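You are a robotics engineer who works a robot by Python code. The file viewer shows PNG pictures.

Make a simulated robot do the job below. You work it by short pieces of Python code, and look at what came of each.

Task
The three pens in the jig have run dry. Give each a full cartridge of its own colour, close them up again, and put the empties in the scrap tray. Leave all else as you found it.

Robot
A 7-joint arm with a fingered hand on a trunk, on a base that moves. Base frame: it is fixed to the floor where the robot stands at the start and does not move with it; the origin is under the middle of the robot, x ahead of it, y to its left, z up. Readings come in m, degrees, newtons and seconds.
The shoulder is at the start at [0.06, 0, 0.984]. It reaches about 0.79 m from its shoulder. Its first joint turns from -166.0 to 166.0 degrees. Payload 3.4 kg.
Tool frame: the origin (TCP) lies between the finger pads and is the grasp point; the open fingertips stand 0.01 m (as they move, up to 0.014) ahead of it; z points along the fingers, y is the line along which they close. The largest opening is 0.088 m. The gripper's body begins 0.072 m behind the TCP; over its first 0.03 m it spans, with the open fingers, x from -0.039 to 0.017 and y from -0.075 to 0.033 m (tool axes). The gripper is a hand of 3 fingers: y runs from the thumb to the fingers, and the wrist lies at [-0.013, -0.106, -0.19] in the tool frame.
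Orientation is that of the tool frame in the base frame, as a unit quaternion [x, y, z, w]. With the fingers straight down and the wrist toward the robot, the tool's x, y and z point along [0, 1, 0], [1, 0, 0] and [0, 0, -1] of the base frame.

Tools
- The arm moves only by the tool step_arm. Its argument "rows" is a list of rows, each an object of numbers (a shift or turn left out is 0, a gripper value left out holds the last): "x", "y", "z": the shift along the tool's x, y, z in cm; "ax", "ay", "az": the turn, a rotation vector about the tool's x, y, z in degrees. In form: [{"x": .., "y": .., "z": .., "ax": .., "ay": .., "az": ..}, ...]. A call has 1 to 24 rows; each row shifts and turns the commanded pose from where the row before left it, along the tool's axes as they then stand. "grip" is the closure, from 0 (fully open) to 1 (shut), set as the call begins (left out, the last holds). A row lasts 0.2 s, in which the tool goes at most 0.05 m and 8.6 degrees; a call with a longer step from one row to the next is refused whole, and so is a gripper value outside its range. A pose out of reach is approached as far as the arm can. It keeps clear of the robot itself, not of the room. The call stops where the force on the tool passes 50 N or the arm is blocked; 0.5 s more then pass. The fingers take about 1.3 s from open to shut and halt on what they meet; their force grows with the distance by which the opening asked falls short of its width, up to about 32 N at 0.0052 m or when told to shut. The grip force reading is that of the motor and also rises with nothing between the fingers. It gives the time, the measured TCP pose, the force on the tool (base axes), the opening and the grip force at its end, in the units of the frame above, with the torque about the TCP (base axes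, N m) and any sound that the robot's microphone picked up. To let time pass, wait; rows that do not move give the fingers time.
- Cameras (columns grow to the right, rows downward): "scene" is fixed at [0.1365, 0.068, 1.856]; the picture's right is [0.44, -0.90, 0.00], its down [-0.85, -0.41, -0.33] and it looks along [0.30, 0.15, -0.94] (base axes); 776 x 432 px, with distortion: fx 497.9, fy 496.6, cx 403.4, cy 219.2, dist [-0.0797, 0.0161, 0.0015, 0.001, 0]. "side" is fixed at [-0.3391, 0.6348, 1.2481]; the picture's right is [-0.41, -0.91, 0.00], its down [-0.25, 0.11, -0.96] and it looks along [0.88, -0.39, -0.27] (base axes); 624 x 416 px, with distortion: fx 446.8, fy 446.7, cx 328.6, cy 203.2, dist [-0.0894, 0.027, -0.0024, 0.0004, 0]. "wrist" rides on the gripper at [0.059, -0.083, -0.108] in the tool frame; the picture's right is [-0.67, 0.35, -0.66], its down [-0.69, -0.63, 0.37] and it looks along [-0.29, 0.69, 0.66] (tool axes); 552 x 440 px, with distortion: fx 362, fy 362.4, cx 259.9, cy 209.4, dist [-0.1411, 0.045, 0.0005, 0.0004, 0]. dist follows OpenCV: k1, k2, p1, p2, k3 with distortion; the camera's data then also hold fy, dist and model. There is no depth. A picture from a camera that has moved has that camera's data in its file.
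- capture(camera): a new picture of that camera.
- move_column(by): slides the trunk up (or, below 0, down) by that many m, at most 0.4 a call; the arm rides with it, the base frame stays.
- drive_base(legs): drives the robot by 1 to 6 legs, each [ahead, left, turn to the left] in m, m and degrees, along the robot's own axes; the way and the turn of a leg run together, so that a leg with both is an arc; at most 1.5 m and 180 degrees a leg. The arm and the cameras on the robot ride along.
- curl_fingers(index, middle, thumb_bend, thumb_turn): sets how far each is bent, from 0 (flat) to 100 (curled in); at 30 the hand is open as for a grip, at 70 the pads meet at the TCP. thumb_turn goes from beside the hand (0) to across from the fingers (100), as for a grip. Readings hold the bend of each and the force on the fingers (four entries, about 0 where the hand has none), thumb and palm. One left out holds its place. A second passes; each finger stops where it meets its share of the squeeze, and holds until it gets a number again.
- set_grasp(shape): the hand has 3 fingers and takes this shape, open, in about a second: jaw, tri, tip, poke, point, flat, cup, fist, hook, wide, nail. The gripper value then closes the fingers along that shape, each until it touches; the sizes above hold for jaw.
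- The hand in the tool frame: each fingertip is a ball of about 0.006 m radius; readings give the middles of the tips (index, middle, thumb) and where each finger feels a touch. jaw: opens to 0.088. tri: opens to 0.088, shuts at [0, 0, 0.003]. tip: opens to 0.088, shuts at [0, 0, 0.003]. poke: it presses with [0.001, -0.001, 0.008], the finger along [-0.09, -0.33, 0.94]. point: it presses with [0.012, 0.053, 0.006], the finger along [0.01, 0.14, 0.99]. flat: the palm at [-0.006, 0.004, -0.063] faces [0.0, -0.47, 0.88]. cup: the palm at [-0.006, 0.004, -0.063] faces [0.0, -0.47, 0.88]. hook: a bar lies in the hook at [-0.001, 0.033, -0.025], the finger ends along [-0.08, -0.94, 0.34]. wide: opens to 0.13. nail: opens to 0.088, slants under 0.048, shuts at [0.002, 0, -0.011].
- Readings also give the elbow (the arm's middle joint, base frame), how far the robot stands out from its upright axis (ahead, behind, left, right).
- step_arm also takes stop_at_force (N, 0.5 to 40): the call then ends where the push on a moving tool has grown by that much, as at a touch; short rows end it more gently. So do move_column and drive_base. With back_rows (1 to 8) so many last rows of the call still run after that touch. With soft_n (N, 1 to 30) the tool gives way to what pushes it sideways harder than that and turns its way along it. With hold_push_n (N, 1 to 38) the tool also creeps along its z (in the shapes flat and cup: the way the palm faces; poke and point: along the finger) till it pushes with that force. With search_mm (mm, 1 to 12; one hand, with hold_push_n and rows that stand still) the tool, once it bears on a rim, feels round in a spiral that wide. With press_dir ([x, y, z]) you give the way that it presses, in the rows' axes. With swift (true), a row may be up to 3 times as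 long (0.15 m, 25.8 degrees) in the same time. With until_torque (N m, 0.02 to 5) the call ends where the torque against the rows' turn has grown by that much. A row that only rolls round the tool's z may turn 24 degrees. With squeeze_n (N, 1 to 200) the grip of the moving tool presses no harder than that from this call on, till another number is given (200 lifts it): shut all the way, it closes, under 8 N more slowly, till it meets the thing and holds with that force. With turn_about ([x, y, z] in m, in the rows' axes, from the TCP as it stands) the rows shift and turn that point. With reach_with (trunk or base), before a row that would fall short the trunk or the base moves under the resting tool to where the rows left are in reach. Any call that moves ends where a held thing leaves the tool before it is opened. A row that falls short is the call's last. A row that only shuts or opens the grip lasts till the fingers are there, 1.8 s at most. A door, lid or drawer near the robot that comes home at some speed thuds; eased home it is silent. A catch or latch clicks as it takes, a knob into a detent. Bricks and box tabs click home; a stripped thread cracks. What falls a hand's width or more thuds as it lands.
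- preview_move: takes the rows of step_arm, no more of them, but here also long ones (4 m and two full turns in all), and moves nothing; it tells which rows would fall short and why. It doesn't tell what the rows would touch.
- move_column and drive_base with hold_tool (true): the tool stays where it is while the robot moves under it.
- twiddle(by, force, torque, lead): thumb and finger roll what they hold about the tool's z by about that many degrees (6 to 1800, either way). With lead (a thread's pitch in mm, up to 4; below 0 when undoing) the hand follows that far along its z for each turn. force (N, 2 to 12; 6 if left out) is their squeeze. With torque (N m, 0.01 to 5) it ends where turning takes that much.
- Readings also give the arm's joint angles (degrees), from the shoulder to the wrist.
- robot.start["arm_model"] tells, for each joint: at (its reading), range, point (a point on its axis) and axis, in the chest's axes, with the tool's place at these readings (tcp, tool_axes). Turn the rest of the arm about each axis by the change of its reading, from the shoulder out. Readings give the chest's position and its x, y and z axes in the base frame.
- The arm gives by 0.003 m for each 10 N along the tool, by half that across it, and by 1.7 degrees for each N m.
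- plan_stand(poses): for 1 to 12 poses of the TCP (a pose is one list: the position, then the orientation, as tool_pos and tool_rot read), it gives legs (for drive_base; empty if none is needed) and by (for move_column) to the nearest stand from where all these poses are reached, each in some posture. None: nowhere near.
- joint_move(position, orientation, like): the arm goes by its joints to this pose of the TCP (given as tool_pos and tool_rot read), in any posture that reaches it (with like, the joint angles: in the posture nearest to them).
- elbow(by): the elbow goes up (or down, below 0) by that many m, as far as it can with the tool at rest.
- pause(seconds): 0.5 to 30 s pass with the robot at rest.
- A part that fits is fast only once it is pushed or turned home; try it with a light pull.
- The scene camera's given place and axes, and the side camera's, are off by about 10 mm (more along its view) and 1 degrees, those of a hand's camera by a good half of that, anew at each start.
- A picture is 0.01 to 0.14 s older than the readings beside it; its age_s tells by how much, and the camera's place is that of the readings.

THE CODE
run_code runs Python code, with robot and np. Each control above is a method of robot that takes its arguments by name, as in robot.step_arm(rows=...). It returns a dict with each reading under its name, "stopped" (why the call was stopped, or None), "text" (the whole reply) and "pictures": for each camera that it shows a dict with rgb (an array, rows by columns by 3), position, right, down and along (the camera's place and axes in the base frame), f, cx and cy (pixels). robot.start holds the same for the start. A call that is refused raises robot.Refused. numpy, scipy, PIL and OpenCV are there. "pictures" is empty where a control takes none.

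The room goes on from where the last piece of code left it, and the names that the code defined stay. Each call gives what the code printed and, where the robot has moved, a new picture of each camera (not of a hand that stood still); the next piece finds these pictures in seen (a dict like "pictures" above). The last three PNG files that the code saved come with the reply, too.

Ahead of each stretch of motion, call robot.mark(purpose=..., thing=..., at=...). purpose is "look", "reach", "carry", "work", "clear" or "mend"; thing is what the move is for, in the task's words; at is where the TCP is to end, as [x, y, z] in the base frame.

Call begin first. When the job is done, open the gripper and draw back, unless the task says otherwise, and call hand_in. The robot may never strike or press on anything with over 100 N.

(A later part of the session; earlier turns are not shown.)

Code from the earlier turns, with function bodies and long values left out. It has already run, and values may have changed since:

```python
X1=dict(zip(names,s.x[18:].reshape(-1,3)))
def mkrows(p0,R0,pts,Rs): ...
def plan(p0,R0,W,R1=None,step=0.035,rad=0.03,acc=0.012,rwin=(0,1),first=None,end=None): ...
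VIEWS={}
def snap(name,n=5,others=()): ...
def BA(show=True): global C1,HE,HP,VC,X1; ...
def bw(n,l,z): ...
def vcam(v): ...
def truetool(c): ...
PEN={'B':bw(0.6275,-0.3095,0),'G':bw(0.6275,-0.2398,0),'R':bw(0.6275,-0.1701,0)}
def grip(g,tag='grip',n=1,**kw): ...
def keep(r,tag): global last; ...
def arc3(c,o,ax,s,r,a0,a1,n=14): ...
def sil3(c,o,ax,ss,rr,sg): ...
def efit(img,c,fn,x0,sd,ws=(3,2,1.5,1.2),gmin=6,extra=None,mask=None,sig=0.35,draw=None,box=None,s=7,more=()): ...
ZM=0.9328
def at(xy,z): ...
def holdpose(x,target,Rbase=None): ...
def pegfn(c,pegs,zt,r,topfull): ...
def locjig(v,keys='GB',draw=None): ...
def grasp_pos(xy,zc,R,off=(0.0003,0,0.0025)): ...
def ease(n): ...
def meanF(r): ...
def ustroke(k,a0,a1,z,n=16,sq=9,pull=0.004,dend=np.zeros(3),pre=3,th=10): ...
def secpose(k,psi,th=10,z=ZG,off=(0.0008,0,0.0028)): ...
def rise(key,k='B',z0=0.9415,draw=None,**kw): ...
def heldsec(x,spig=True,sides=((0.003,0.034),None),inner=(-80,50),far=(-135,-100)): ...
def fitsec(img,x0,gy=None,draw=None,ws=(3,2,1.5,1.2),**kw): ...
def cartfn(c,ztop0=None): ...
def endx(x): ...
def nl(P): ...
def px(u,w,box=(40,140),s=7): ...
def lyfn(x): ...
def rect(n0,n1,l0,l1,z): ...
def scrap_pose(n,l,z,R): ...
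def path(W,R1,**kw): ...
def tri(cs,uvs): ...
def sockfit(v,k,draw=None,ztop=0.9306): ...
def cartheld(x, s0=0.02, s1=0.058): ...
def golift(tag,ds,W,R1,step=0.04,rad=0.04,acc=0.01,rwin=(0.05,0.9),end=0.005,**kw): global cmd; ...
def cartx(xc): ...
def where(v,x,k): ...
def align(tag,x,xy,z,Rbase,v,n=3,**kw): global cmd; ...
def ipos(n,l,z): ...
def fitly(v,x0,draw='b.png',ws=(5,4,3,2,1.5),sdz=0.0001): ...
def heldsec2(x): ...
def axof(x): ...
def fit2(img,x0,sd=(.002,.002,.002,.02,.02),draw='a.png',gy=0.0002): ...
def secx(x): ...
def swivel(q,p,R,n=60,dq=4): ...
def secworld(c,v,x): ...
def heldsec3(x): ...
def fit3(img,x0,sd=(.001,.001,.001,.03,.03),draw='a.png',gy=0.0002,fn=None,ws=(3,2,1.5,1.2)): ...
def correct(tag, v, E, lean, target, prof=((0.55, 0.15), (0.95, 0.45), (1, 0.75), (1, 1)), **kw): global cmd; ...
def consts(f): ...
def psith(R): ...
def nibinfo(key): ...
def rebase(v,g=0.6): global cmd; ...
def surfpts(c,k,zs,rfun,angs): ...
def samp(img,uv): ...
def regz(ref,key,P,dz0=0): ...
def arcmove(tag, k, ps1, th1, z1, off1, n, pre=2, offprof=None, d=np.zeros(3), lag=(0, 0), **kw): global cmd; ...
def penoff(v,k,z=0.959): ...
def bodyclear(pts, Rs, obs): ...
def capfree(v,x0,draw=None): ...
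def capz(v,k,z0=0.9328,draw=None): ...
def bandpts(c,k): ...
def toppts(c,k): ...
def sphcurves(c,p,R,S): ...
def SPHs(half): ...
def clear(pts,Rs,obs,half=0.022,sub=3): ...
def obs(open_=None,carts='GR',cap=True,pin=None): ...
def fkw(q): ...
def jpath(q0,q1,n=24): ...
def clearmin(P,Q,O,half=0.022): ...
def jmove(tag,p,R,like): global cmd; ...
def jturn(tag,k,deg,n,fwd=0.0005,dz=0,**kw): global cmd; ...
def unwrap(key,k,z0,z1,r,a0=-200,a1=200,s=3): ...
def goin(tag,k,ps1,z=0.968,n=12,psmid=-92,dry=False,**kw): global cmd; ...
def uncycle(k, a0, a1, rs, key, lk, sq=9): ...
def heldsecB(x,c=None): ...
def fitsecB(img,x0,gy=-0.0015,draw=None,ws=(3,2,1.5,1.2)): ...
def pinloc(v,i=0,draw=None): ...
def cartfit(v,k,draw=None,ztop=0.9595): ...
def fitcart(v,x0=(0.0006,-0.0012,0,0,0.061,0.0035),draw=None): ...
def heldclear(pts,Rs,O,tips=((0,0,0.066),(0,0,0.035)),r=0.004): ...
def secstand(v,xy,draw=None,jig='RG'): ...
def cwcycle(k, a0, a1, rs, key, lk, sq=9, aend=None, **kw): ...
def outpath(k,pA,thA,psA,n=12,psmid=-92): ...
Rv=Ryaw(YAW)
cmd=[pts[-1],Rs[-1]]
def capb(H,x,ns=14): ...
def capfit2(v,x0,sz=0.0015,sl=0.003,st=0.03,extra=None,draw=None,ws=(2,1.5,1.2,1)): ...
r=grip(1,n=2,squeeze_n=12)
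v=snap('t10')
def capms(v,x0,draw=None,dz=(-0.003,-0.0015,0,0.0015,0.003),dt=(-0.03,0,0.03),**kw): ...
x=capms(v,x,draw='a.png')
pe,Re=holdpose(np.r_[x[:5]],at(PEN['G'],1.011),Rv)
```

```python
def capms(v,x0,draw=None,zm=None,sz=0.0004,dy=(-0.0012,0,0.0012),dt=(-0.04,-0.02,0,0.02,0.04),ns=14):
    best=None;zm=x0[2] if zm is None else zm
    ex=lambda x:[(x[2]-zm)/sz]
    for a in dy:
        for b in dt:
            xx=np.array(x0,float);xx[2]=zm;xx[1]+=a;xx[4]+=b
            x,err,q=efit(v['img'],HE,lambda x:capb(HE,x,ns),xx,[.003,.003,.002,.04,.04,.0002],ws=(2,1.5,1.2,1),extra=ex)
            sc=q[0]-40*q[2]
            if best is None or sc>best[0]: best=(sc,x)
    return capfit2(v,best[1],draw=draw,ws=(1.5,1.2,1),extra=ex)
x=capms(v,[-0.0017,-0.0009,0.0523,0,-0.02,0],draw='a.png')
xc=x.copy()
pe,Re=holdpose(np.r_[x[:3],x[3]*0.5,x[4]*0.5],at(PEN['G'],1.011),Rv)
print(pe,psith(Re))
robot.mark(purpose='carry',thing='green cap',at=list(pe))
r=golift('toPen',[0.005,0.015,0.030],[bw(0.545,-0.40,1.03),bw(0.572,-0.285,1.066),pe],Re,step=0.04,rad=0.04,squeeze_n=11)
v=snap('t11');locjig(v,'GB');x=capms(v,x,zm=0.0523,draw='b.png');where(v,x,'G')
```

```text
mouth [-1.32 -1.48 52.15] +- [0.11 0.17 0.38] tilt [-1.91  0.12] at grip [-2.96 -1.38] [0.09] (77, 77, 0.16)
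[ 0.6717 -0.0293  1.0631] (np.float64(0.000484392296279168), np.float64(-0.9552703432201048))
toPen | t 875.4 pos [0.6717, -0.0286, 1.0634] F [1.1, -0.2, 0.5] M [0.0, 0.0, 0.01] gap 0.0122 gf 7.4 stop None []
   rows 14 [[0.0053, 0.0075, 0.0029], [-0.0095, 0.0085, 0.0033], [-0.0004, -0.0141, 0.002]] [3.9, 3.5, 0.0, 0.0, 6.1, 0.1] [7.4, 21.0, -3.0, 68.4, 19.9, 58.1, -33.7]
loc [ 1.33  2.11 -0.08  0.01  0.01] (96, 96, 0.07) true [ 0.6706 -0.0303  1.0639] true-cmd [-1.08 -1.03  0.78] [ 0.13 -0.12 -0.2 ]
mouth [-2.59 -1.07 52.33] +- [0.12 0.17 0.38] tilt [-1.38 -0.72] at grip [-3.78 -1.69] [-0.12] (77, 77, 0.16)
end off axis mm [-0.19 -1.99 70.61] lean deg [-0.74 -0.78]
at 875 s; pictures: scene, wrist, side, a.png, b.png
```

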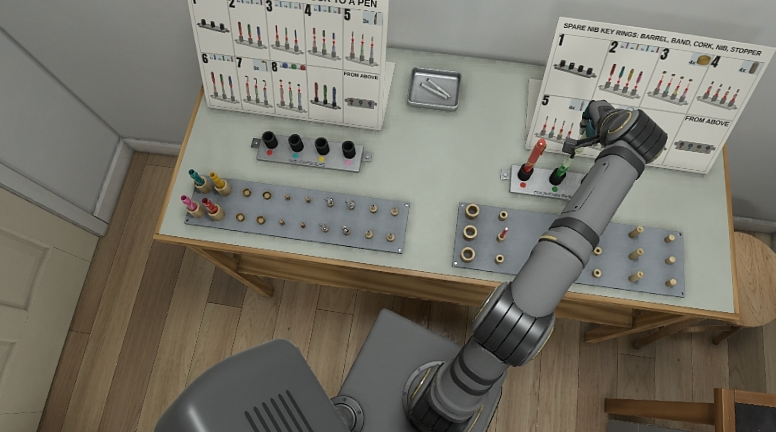

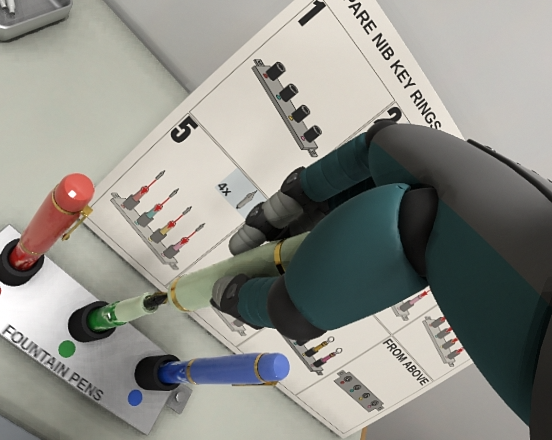

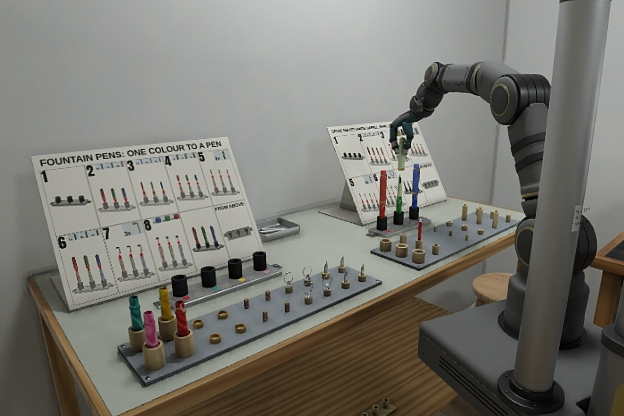

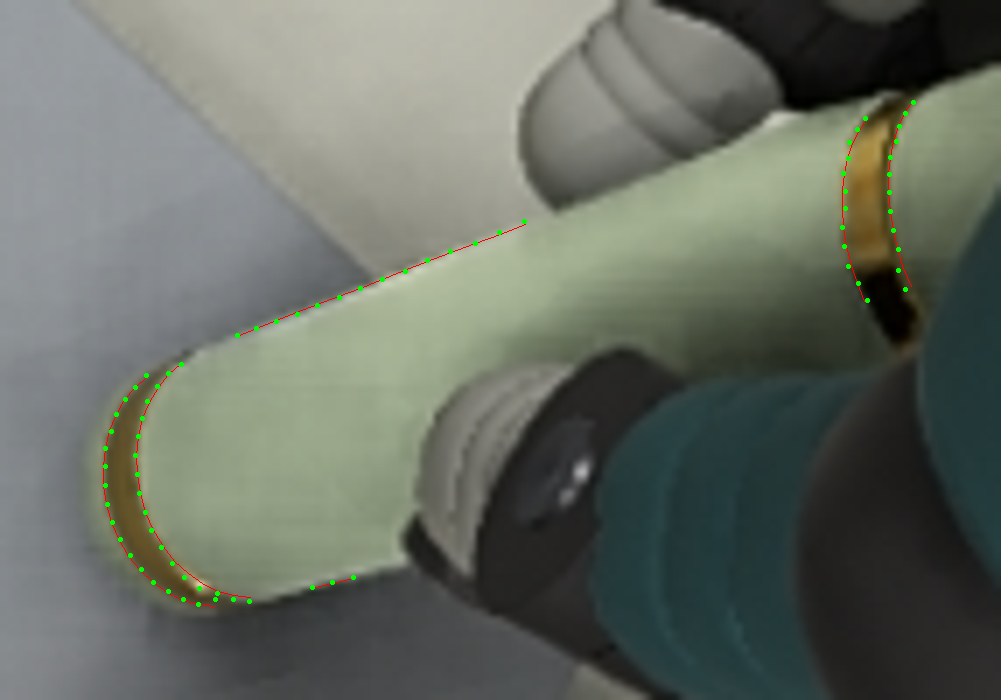

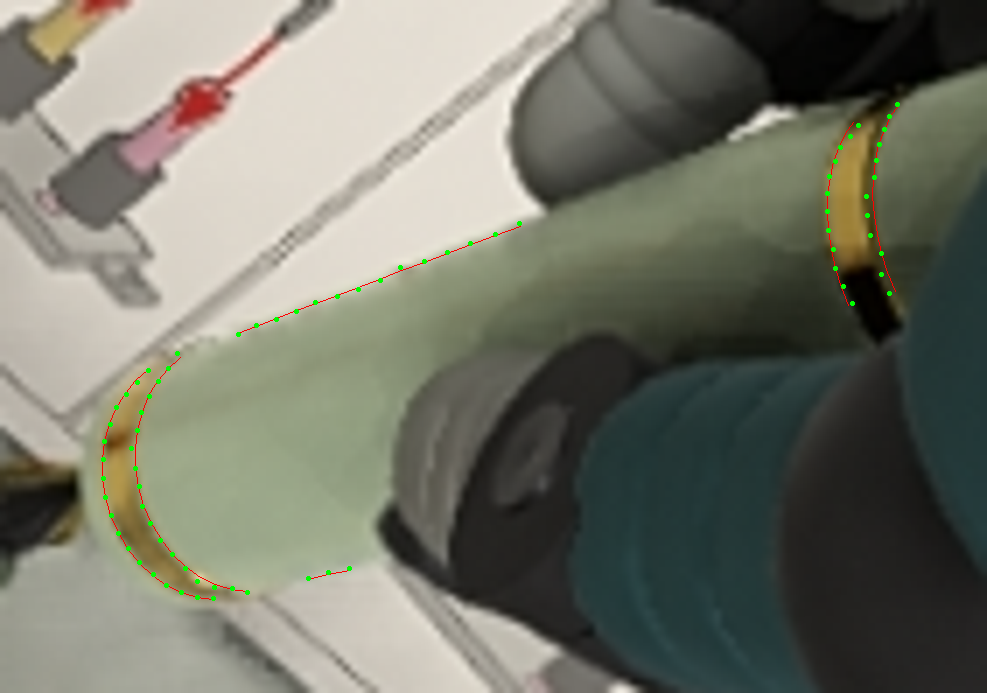

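```python
p,R=truetool(v['true']);E=p+R@x[:3];a=R@np.array([x[3],x[4],-1.]);lean=np.degrees(a[:2]/a[2])
robot.mark(purpose='carry',thing='green cap',at=list(at(PEN['G'],0.9328+0.0523)))
prof=((0.5,0.1),(0.9,0.25),(1,0.45),(1,0.65),(1,0.85),(1,1))
r=correct('overNib',v,E,lean,at(PEN['G'],0.980),prof=prof,stop_at_force=3)
v=snap('t12');locjig(v,'GB');x=capms(v,x,zm=0.0523,draw='b.png');where(v,x,'G');print(r['fingertips'])
```

```text
overNib | t 877.2 pos [0.6726, -0.0274, 1.0316] F [0.0, -0.6, -0.8] M [-0.02, -0.02, 0.02] gap 0.0109 gf 7.6 stop None []
   [2.8, 3.8, 0.0, 0.1, 5.9, 0.1] [[0.0034, 0.0064, 0.0031], [-0.0072, 0.0069, 0.0028], [-0.0024, -0.0101, 0.0025]]
loc [0.69 0.75 1.24 0.02 0.01] (96, 96, 0.08) true [ 0.6709 -0.0275  1.0333] true-cmd [-0.52  0.09  1.05] [-0.2  -0.07  0.09]
mouth [-3.52 -0.97 52.27] +- [0.12 0.17 0.38] tilt [-0.37 -0.55] at grip [-3.83 -1.45] [0.13] (77, 77, 0.16)
end off axis mm [-0.07 -0.94 40.15] lean deg [-0.22  1.22]
[[0.0063, 0.008, 0.003], [-0.0102, 0.0097, 0.0027], [-0.0008, -0.014, 0.0024]]
at 877 s; pictures: scene, wrist, side, b.png
```

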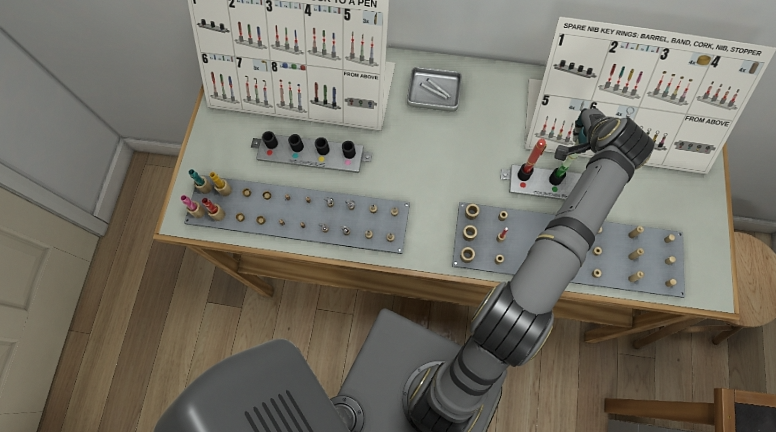

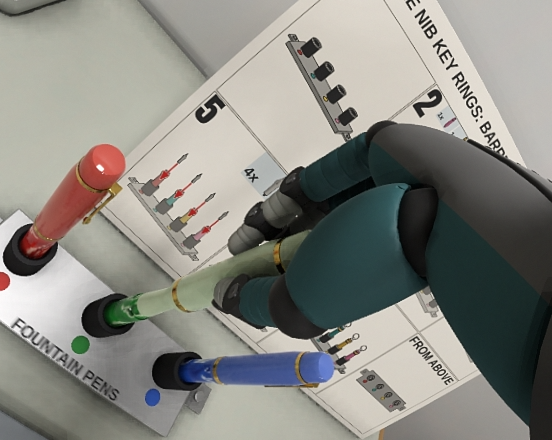

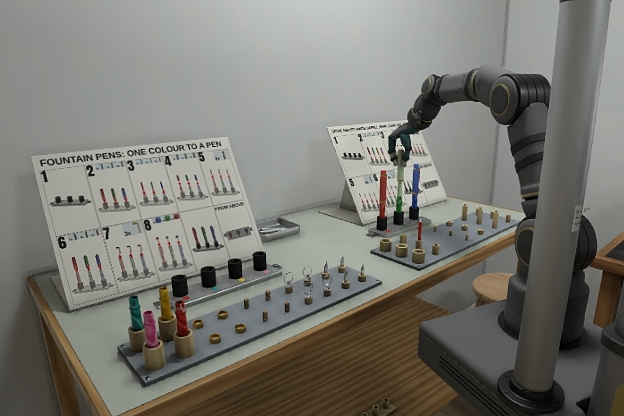

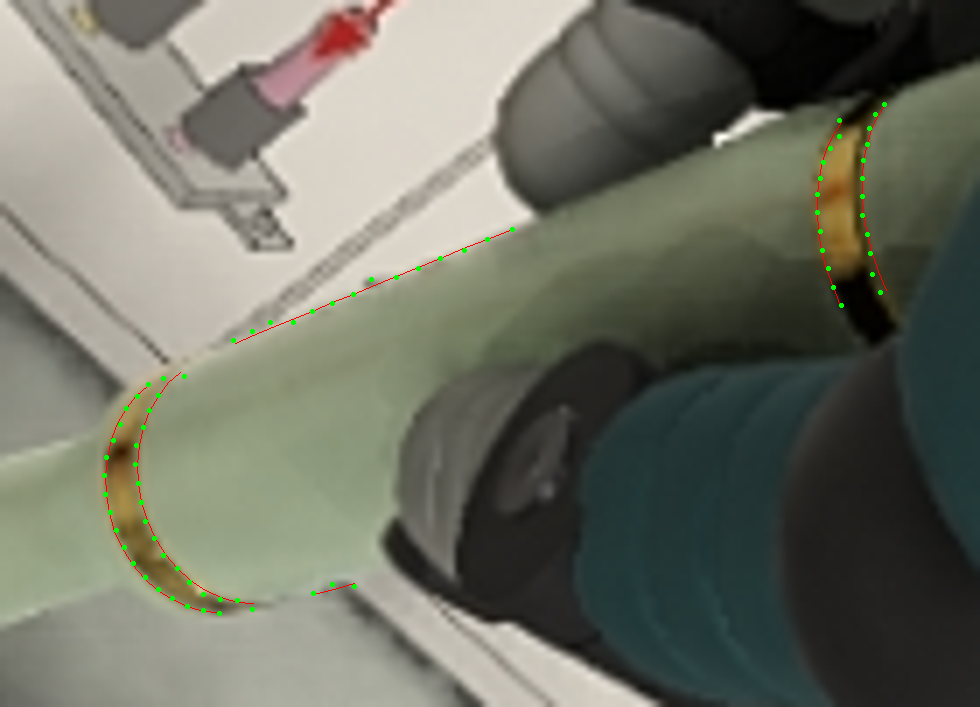

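```python
p,R=truetool(v['true']);E=p+R@x[:3];a=R@np.array([x[3],x[4],-1.]);lean=np.degrees(a[:2]/a[2])
robot.mark(purpose='work',thing='green cap (press home)',at=list(at(PEN['G'],0.9328+0.0523)))
prof=[(0.6,0.04),(1,0.1)]+[(1,g) for g in np.linspace(0.1,1,11)[1:]]
r=correct('home',v,E,lean*0.8,at(PEN['G'],0.9328-0.0045),prof=prof,stop_at_force=9,squeeze_n=14)
print(r['fingertips'],r['text'][:200])
v=snap('t13');locjig(v,'GB');capz(v,'G',draw='b.png')
```

```text
home | t 880.1 pos [0.6698, -0.0266, 0.9827] F [1.3, -0.9, 9.3] M [-0.02, -0.06, -0.03] gap 0.0123 gf 14.3 stop None ['heard: snap']
   [7.7, 8.3, 0.0, 0.1, 11.4, 0.0] [[0.0022, 0.0052, 0.0023], [-0.0077, 0.0064, 0.0026], [-0.0015, -0.009, 0.002]]
[[0.0055, 0.0085, 0.0027], [-0.009, 0.0102, 0.0032], [0.0002, -0.0127, 0.0023]] clock: 880.1
tool_pos: [0.6698, -0.0266, 0.9827]
tool_rot: [0.588, 0.809, -0.007, 0.0]
wrist_force: [1.3, -0.9, 9.3]
moment: [-0.02, -0.06, -0.03]
finger_gap: 0.0123
grasp_force: 14.3
shape: jaw
bend:
loc [ 1.26  0.73 -0.49  0.04  0.05] (96, 96, 0.11) true [ 0.6698 -0.0272  0.9836] true-cmd [-1.32  0.24  3.08] [ 0.06 -0.03  0.08]
cap [-0.23 -0.1  -0.16] [-0.01 -0.14] [0.22 0.08 0.43] (79, 80, 0.22)
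at 880 s; pictures: scene, wrist, side, b.png
```

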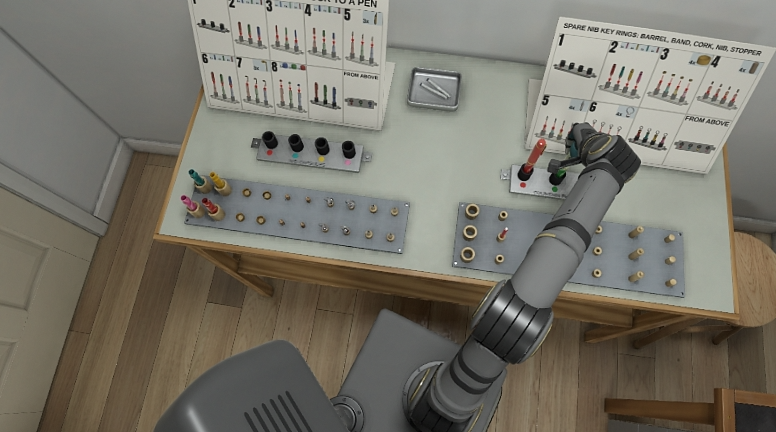

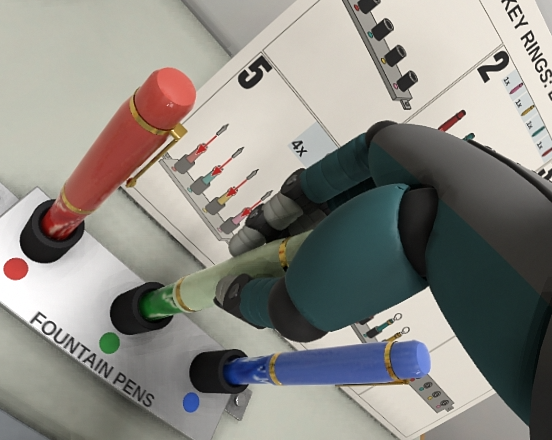

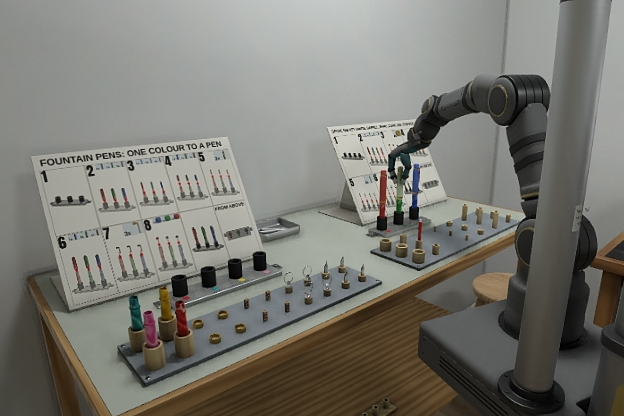

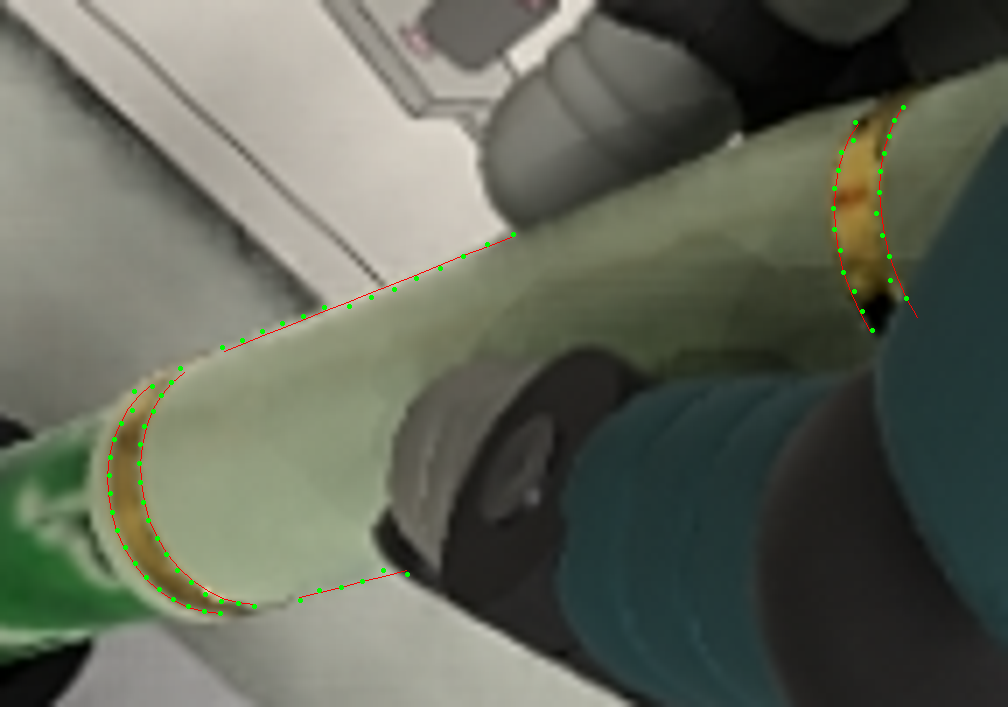

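```python
pR=grasp_pos(PEN['R'],0.981,Rv,(-0.0018,-0.0006,0.003))
robot.mark(purpose='reach',thing='red cap',at=list(pR))
pts,Rs=plan(cmd[0],cmd[1],[pR],Rv,0.025,0.03,0.008,(0,1),0.006,0.005)
r=keep(robot.step_arm(rows=[dict(x=0)]+mkrows(cmd[0],cmd[1],pts,Rs),grip=0.5),'toCapR');cmd=[pts[-1],Rs[-1]]
v=snap('r0');locjig(v,'RG');capz(v,'R',draw='a.png');capz(v,'G',draw='b.png')
p,R=truetool(v['true']);print(R.T@(at(PEN['R'],0.981)-p)*1000,r['joint angles'])
```

```text
toCapR | t 884.2 pos [0.6501, 0.039, 0.982] F [-0.2, -0.6, -0.6] M [0.0, 0.0, -0.02] gap 0.043 gf 0.0 stop None []
loc [ 1.77  2.04 -0.18  0.06  0.02] (96, 96, 0.06) true [0.649  0.0368 0.9823] true-cmd [-0.19  0.49 -1.67] [-0.12  0.06  0.36]
cap [ 0.24 -0.29 -0.67] [-0.01 -0.21] [0.21 0.08 0.41] (80, 80, 0.29)
cap [-0.04 -0.22  0.11] [0.12 0.18] [0.21 0.17 0.33] (67, 80, 0.25)
[-2.3218 -0.582   1.3375] [-2.0, 15.4, -3.8, 91.0, 19.8, 40.1, -31.1]
at 884 s; pictures: scene, wrist, side, a.png, b.png
```

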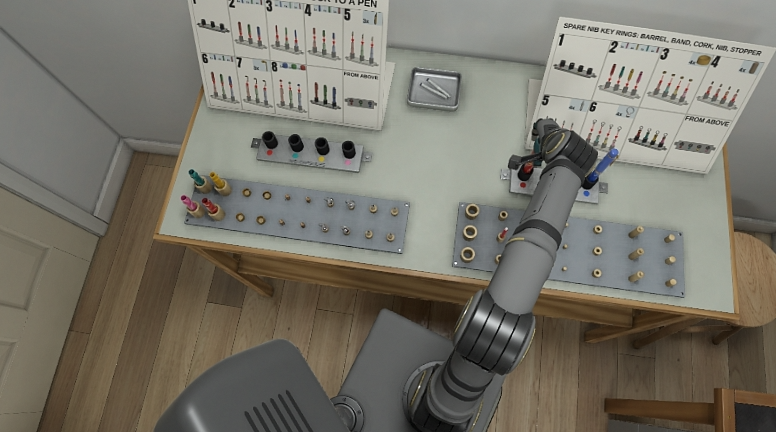

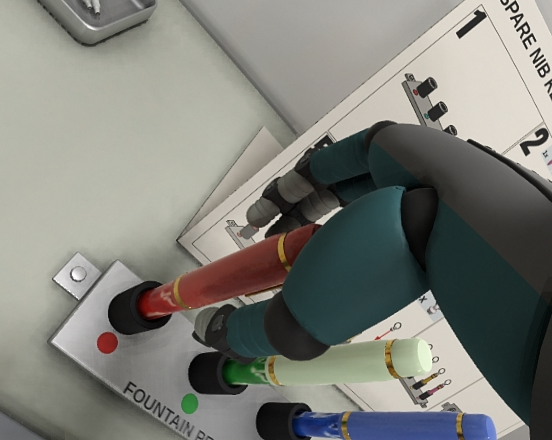

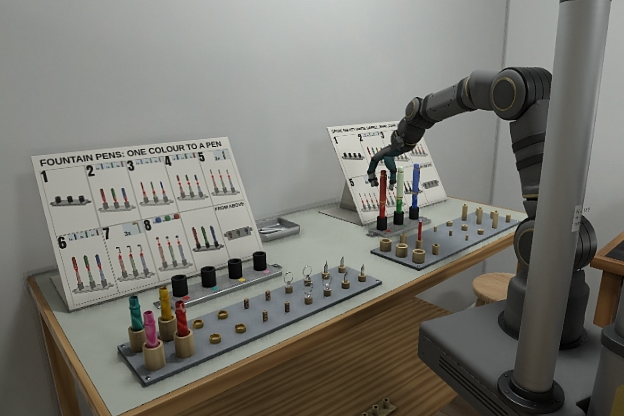

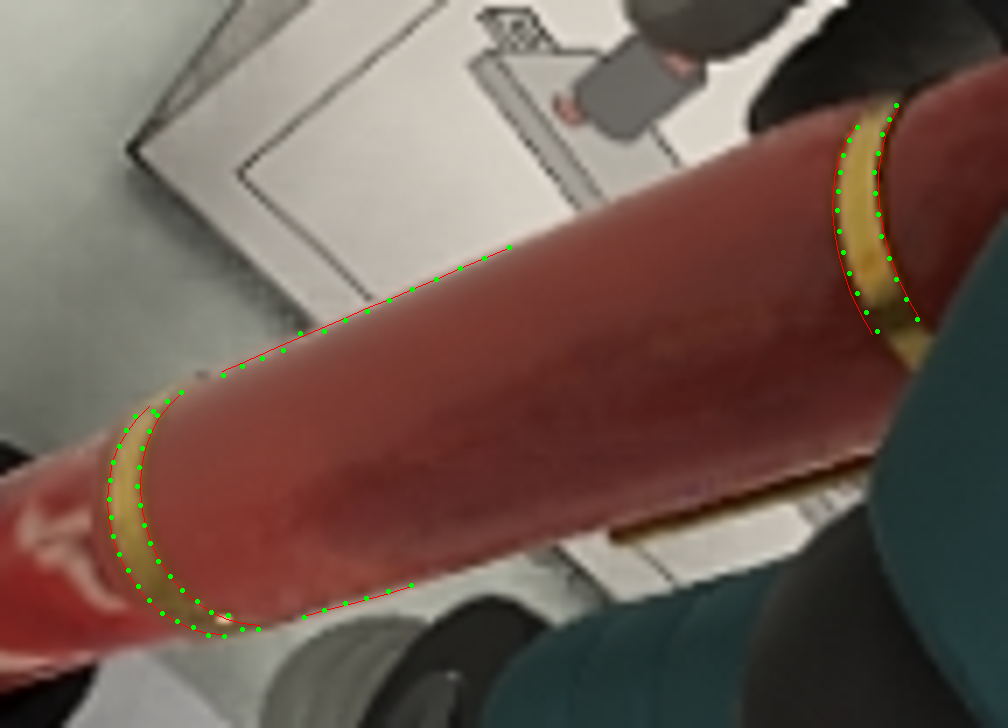

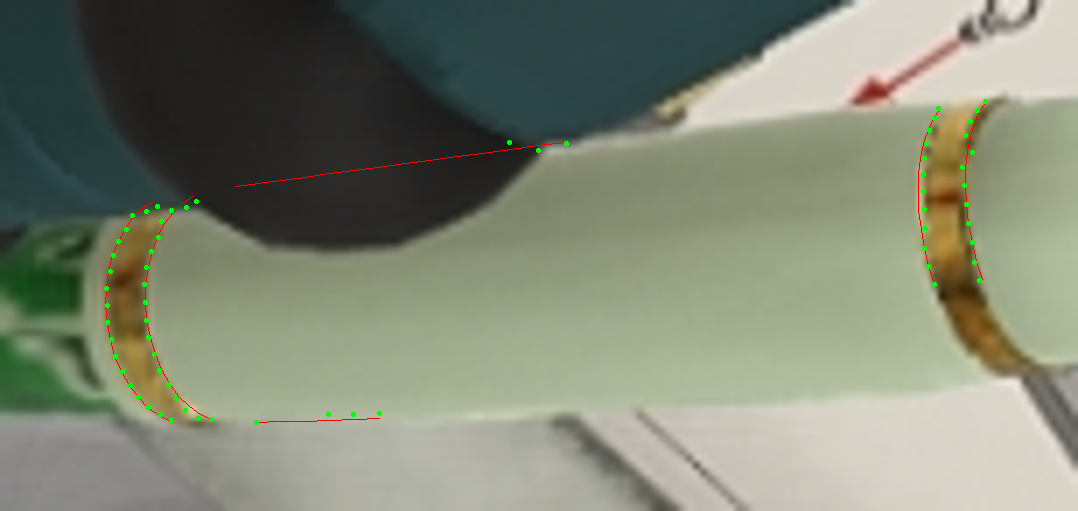

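```python
rebase(v,0.5)
r=grip(1,n=2,squeeze_n=14)
robot.mark(purpose='work',thing='red cap (pull off)',at=list(cmd[0]+[0,0,0.014]))
pts=[cmd[0]+[0,0,d] for d in (0.002,0.005,0.009,0.014)]
r=keep(robot.step_arm(rows=mkrows(cmd[0],cmd[1],pts,[cmd[1]]*4)),'pull');cmd=[pts[-1],cmd[1]];print(r['fingertips'],r['finger forces'])
v=snap('r1');locjig(v,'RG');x=capms(v,[-0.0023,-0.001,0.0500,0,0,0],zm=0.0502,sz=0.0007,draw='a.png');where(v,x,'R')
```

```text
grip | t 886.3 pos [0.6501, 0.0393, 0.9817] F [-0.5, 1.6, 0.5] M [-0.02, -0.02, 0.06] gap 0.0108 gf 10.2 stop None ['mean force: [0.3, 0.22, 0.25]']
   tips [[0.0053, 0.0087, 0.0035], [-0.0095, 0.01, 0.0038], [0.0018, -0.0139, 0.0027]] ff [3.6, 3.5, 0.1, 0.0, 6.7, 0.0]
pull | t 887.6 pos [0.6497, 0.0388, 0.9953] F [-0.1, -0.1, -0.6] M [-0.02, 0.0, 0.01] gap 0.0099 gf 9.9 stop None ['heard: pop']
[[0.0053, 0.0087, 0.0035], [-0.0107, 0.0091, 0.0041], [0.001, -0.0134, 0.0033]] [4.3, 6.6, 0.0, 0.1, 9.4, 0.0]
loc [ 0.45  1.62 -0.46  0.03  0.01] (96, 96, 0.07) true [0.6483 0.0369 0.996 ] true-cmd [-0.85  0.4  -1.17] [-0.02  0.03  0.21]
mouth [-2.65 -0.89 49.95] +- [0.18 0.27 0.6 ] tilt [-1.6   0.82] at grip [-3.96 -0.22] [-0.16] (76, 77, 0.29)
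end off axis mm [-0.99 -0.32  5.06] lean deg [ 1.34 -1.17]
at 888 s; pictures: scene, wrist, side, a.png
```

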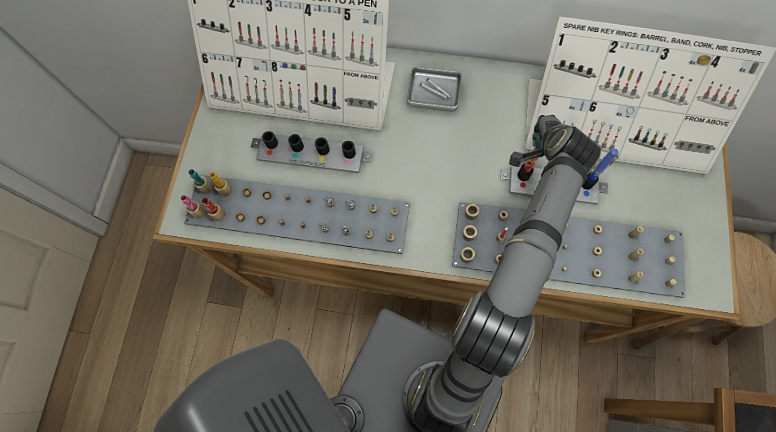

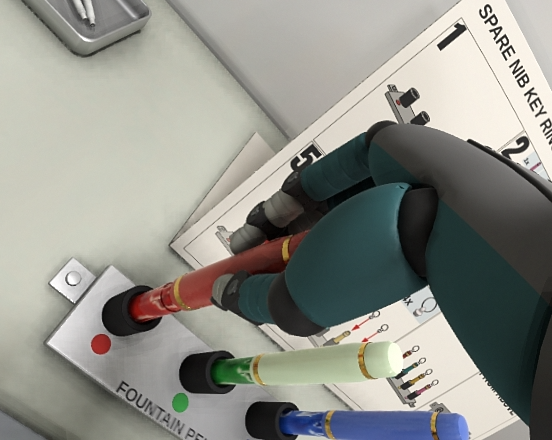

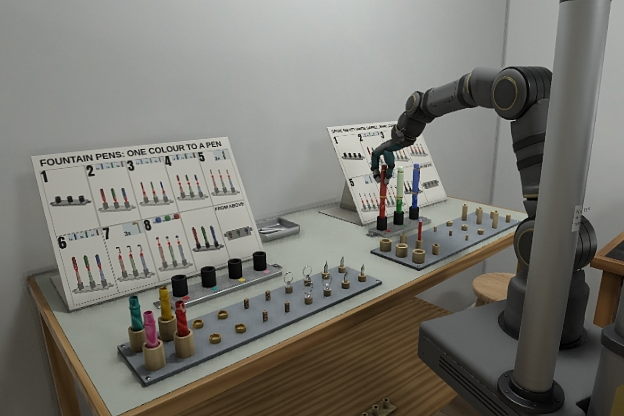

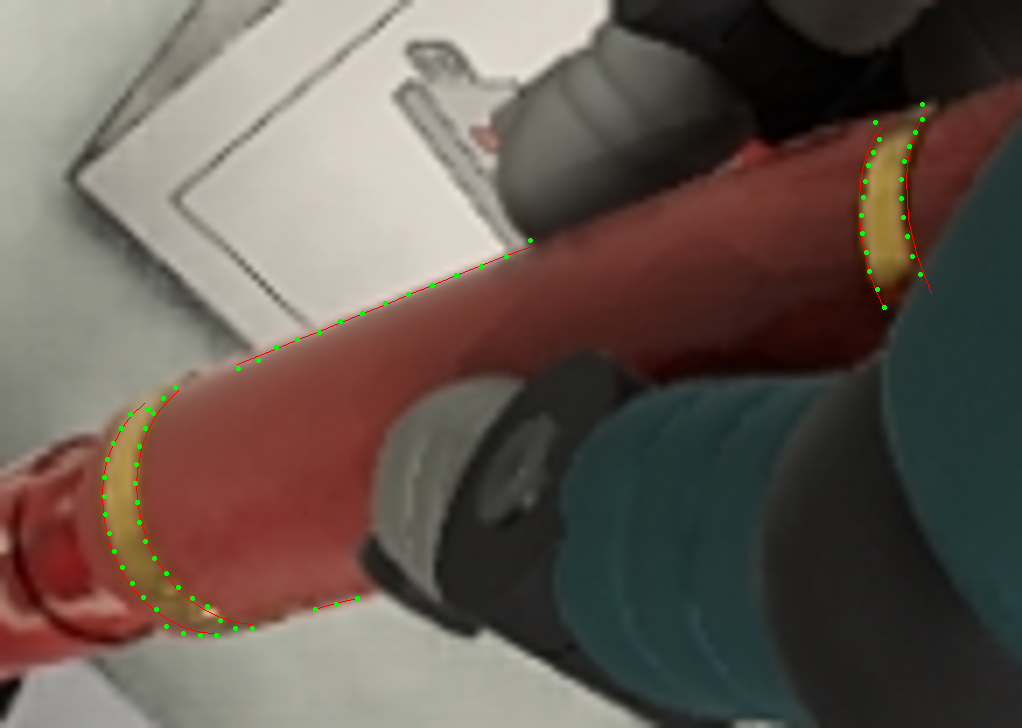

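```python
pe,Re=holdpose(np.r_[x[:3],x[3]*0.5,x[4]*0.3],at(X1['peg0'],0.890),Rv)
robot.mark(purpose='carry',thing='red cap',at=list(pe-[0,0,0.031]))
r=golift('toPeg',[0.006,0.017,0.031,0.046,0.060],[bw(0.578,-0.20,1.074),bw(0.555,-0.36,1.04),pe+[0,0,0.025],pe],Re,step=0.045,rad=0.04,squeeze_n=10)
v=snap('r2');x=capms(v,x,zm=0.0502,sz=0.0007,draw='a.png')
print([k for k in X1.keys()]);print(X1['peg0'],X1.get('peg1'),X1.get('tall0'))
```

```text
toPeg | t 891.5 pos [0.6483, -0.2949, 0.9392] F [0.0, -0.2, -0.5] M [-0.03, 0.01, -0.03] gap 0.0117 gf 7.1 stop None []
   rows 18 [[0.0052, 0.0083, 0.0023], [-0.0091, 0.0096, 0.0027], [0.0004, -0.0137, 0.0009]] [2.3, 6.2, 0.0, 0.1, 7.1, 0.0] [35.5, 47.8, -9.0, 49.8, 41.3, 66.2, -70.3]
mouth [-1.36 -0.01 49.96] +- [0.18 0.27 0.6 ] tilt [-3.17  0.14] at grip [-3.96  0.11] [-0.38] (76, 77, 0.29)
['scrFL', 'scrFR', 'scrBR', 'pin0', 'pin1', 'pin2', 'nib0', 'nib1', 'nib2', 'tall0', 'tall1', 'tall2', 'peg0', 'peg1', 'peg2', 'cup0', 'cup1', 'cup2', 'cartG', 'cartR', 'cartB', 'penR', 'penG', 'penB', 'dotR', 'dotB', 'jsR', 'dotG', 'cardA', 'cardB', 'cardC', 'jigFR']
[ 0.6493 -0.2984  0.8794] [ 0.604  -0.3136  0.8794] [ 0.625 -0.225  0.906]
at 891 s; pictures: scene, wrist, side, a.png
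```

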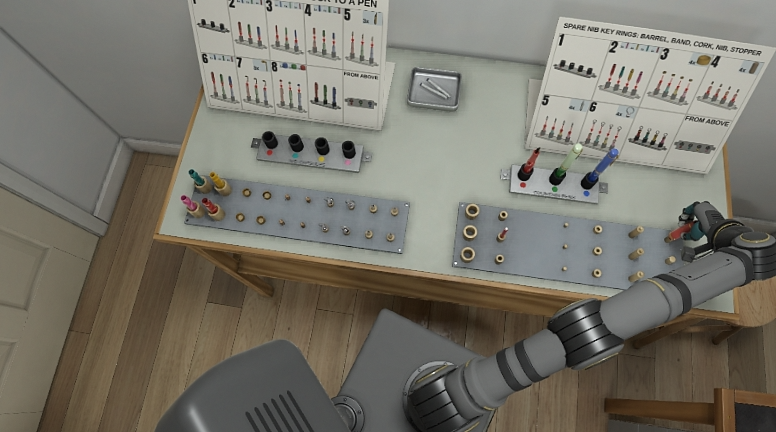

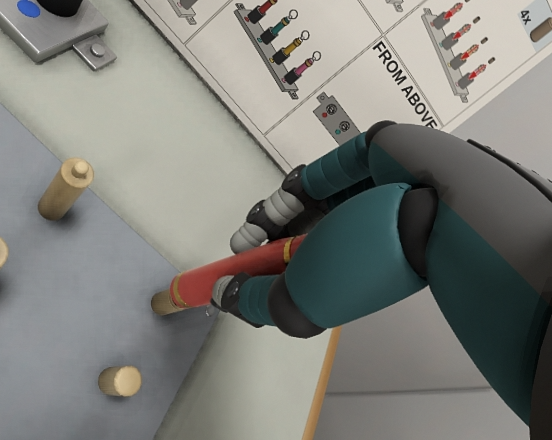

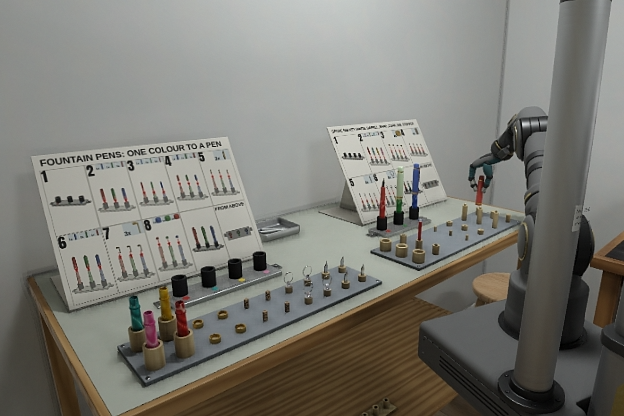

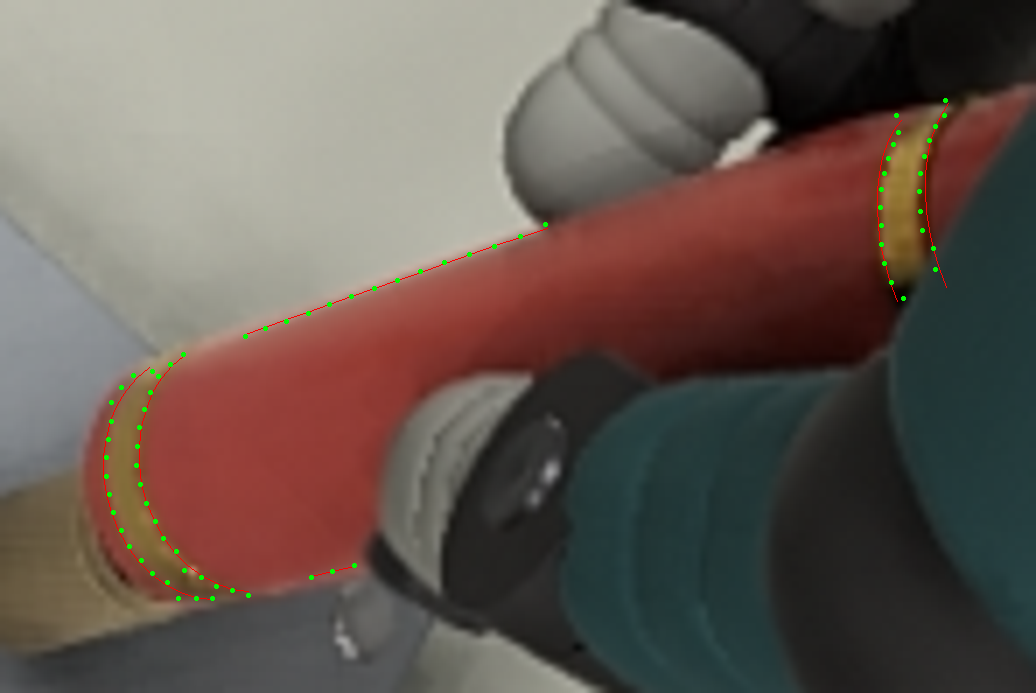

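```python
def locpeg(v,draw=None):
    c=vcam(v)
    xp,err,q=efit(v['img'],c,pegfn(c,[X1['peg0'],X1['peg1']],0.859,0.0068,[False,True]),np.zeros(5),[.0015,.0015,.0007,.0004,.0004],draw=draw)
    v['true']=dict(c,t=c['t']-xp[:3]);p,R=truetool(v['true']);print('peg',(xp*1000).round(2),(err*1000).round(2),q,'true-cmd',((p-v['cmd'][0])*1000).round(2));return p,R
p,R=locpeg(v,'a.png');E=p+R@x[:3];a=R@np.array([x[3],x[4],-1.]);lean=np.degrees(a[:2]/a[2]);print((E-X1['peg0'])*1000,lean)
```

```text
peg [ 0.61  0.49 -1.14 -0.3   0.25] [0.1  0.07 0.29 0.03 0.18] (76, 76, 0.2) true-cmd [-1.42  1.42 -0.58]
[-1.193   2.9087  9.9875] [ 0.8814 -2.2751]
at 891 s; pictures: a.png
```

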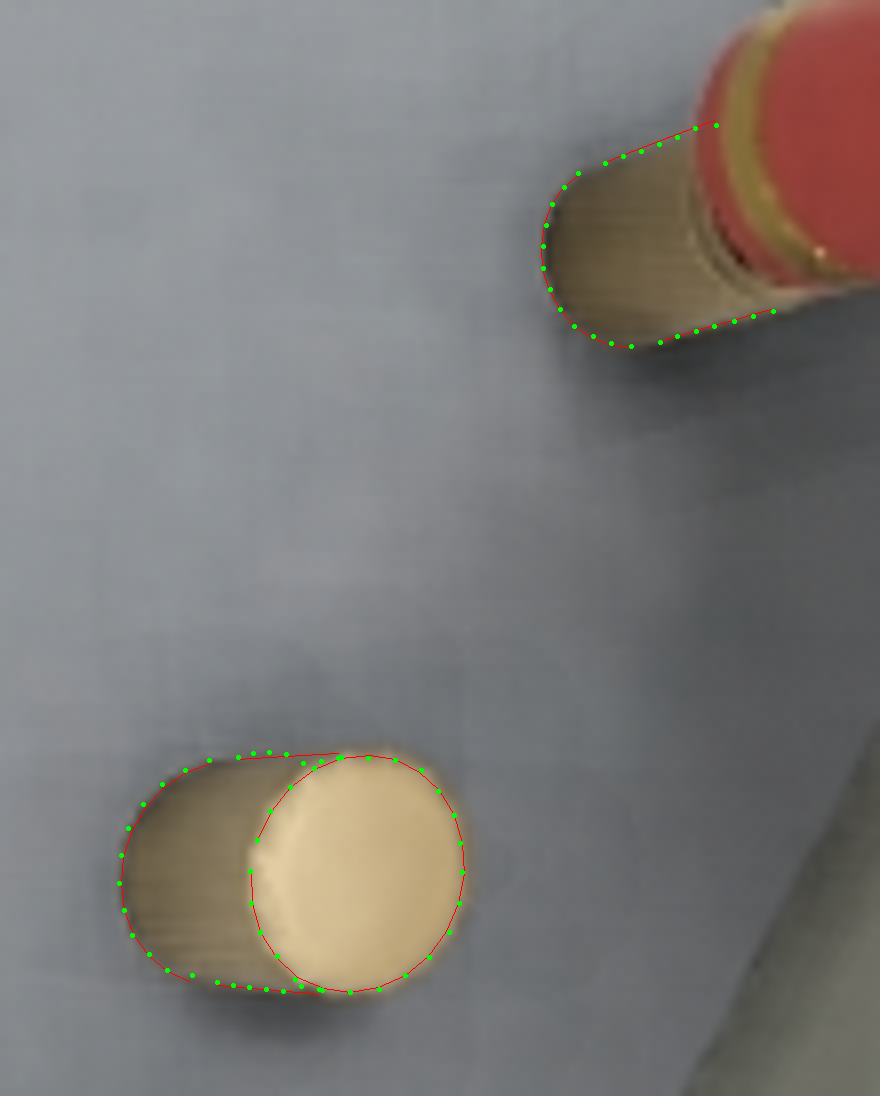

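```python
r=correct('align',v,E,lean*0.7,at(X1['peg0'],0.8822),prof=((0.55,0.25),(0.95,0.6),(1,1)),stop_at_force=3)
v=snap('r3');x=capms(v,x,zm=0.0502,sz=0.0007,draw='a.png')
p,R=locpeg(v);E=p+R@x[:3];a=R@np.array([x[3],x[4],-1.]);lean=np.degrees(a[:2]/a[2]);print((E-X1['peg0'])*1000,lean)
if np.linalg.norm((E-X1['peg0'])[:2])<0.0013:
    prof=[(0.8,0.04),(1,0.15)]+[(1,g) for g in (0.35,0.55,0.75,0.9,1)]
    r=correct('onPeg',v,E,lean*0.5,at(X1['peg0'],0.8594),prof=prof,stop_at_force=3)
    v=snap('r4');x=capms(v,x,zm=0.0502,sz=0.001,draw='a.png')
```

```text
align | t 892.5 pos [0.6492, -0.2957, 0.9314] F [-0.8, 0.2, -0.1] M [-0.01, 0.01, 0.01] gap 0.0118 gf 7.0 stop None []
   [2.3, 6.2, 0.0, 0.0, 7.2, 0.1] [[0.0024, 0.0059, 0.0041], [-0.0069, 0.0069, 0.003], [-0.0011, -0.0101, 0.0021]]
mouth [-1.49  0.14 50.12] +- [0.18 0.27 0.6 ] tilt [-3.18  0.07] at grip [-4.11  0.19] [-0.35] (75, 77, 0.3)
peg [ 1.33  0.04  0.   -0.25  0.07] [0.1  0.07 0.27 0.03 0.16] (76, 76, 0.21) true-cmd [0.87 0.1  0.09]
[1.1347 0.2505 2.7149] [ 0.0972 -0.9859]
onPeg | t 894.3 pos [0.6487, -0.2956, 0.9084] F [0.5, 0.3, 0.2] M [-0.01, 0.02, 0.03] gap 0.0118 gf 6.8 stop None []
   [2.2, 6.2, 0.0, 0.0, 7.1, 0.1] [[0.0021, 0.006, 0.0035], [-0.007, 0.007, 0.0033], [-0.0009, -0.0105, 0.0017]]
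mouth [-1.48  0.3  50.09] +- [0.22 0.34 0.76] tilt [-3.53 -0.59] at grip [-4.38 -0.19] [0.23] (75, 77, 0.22)
at 894 s; pictures: scene, wrist, side, a.png
```

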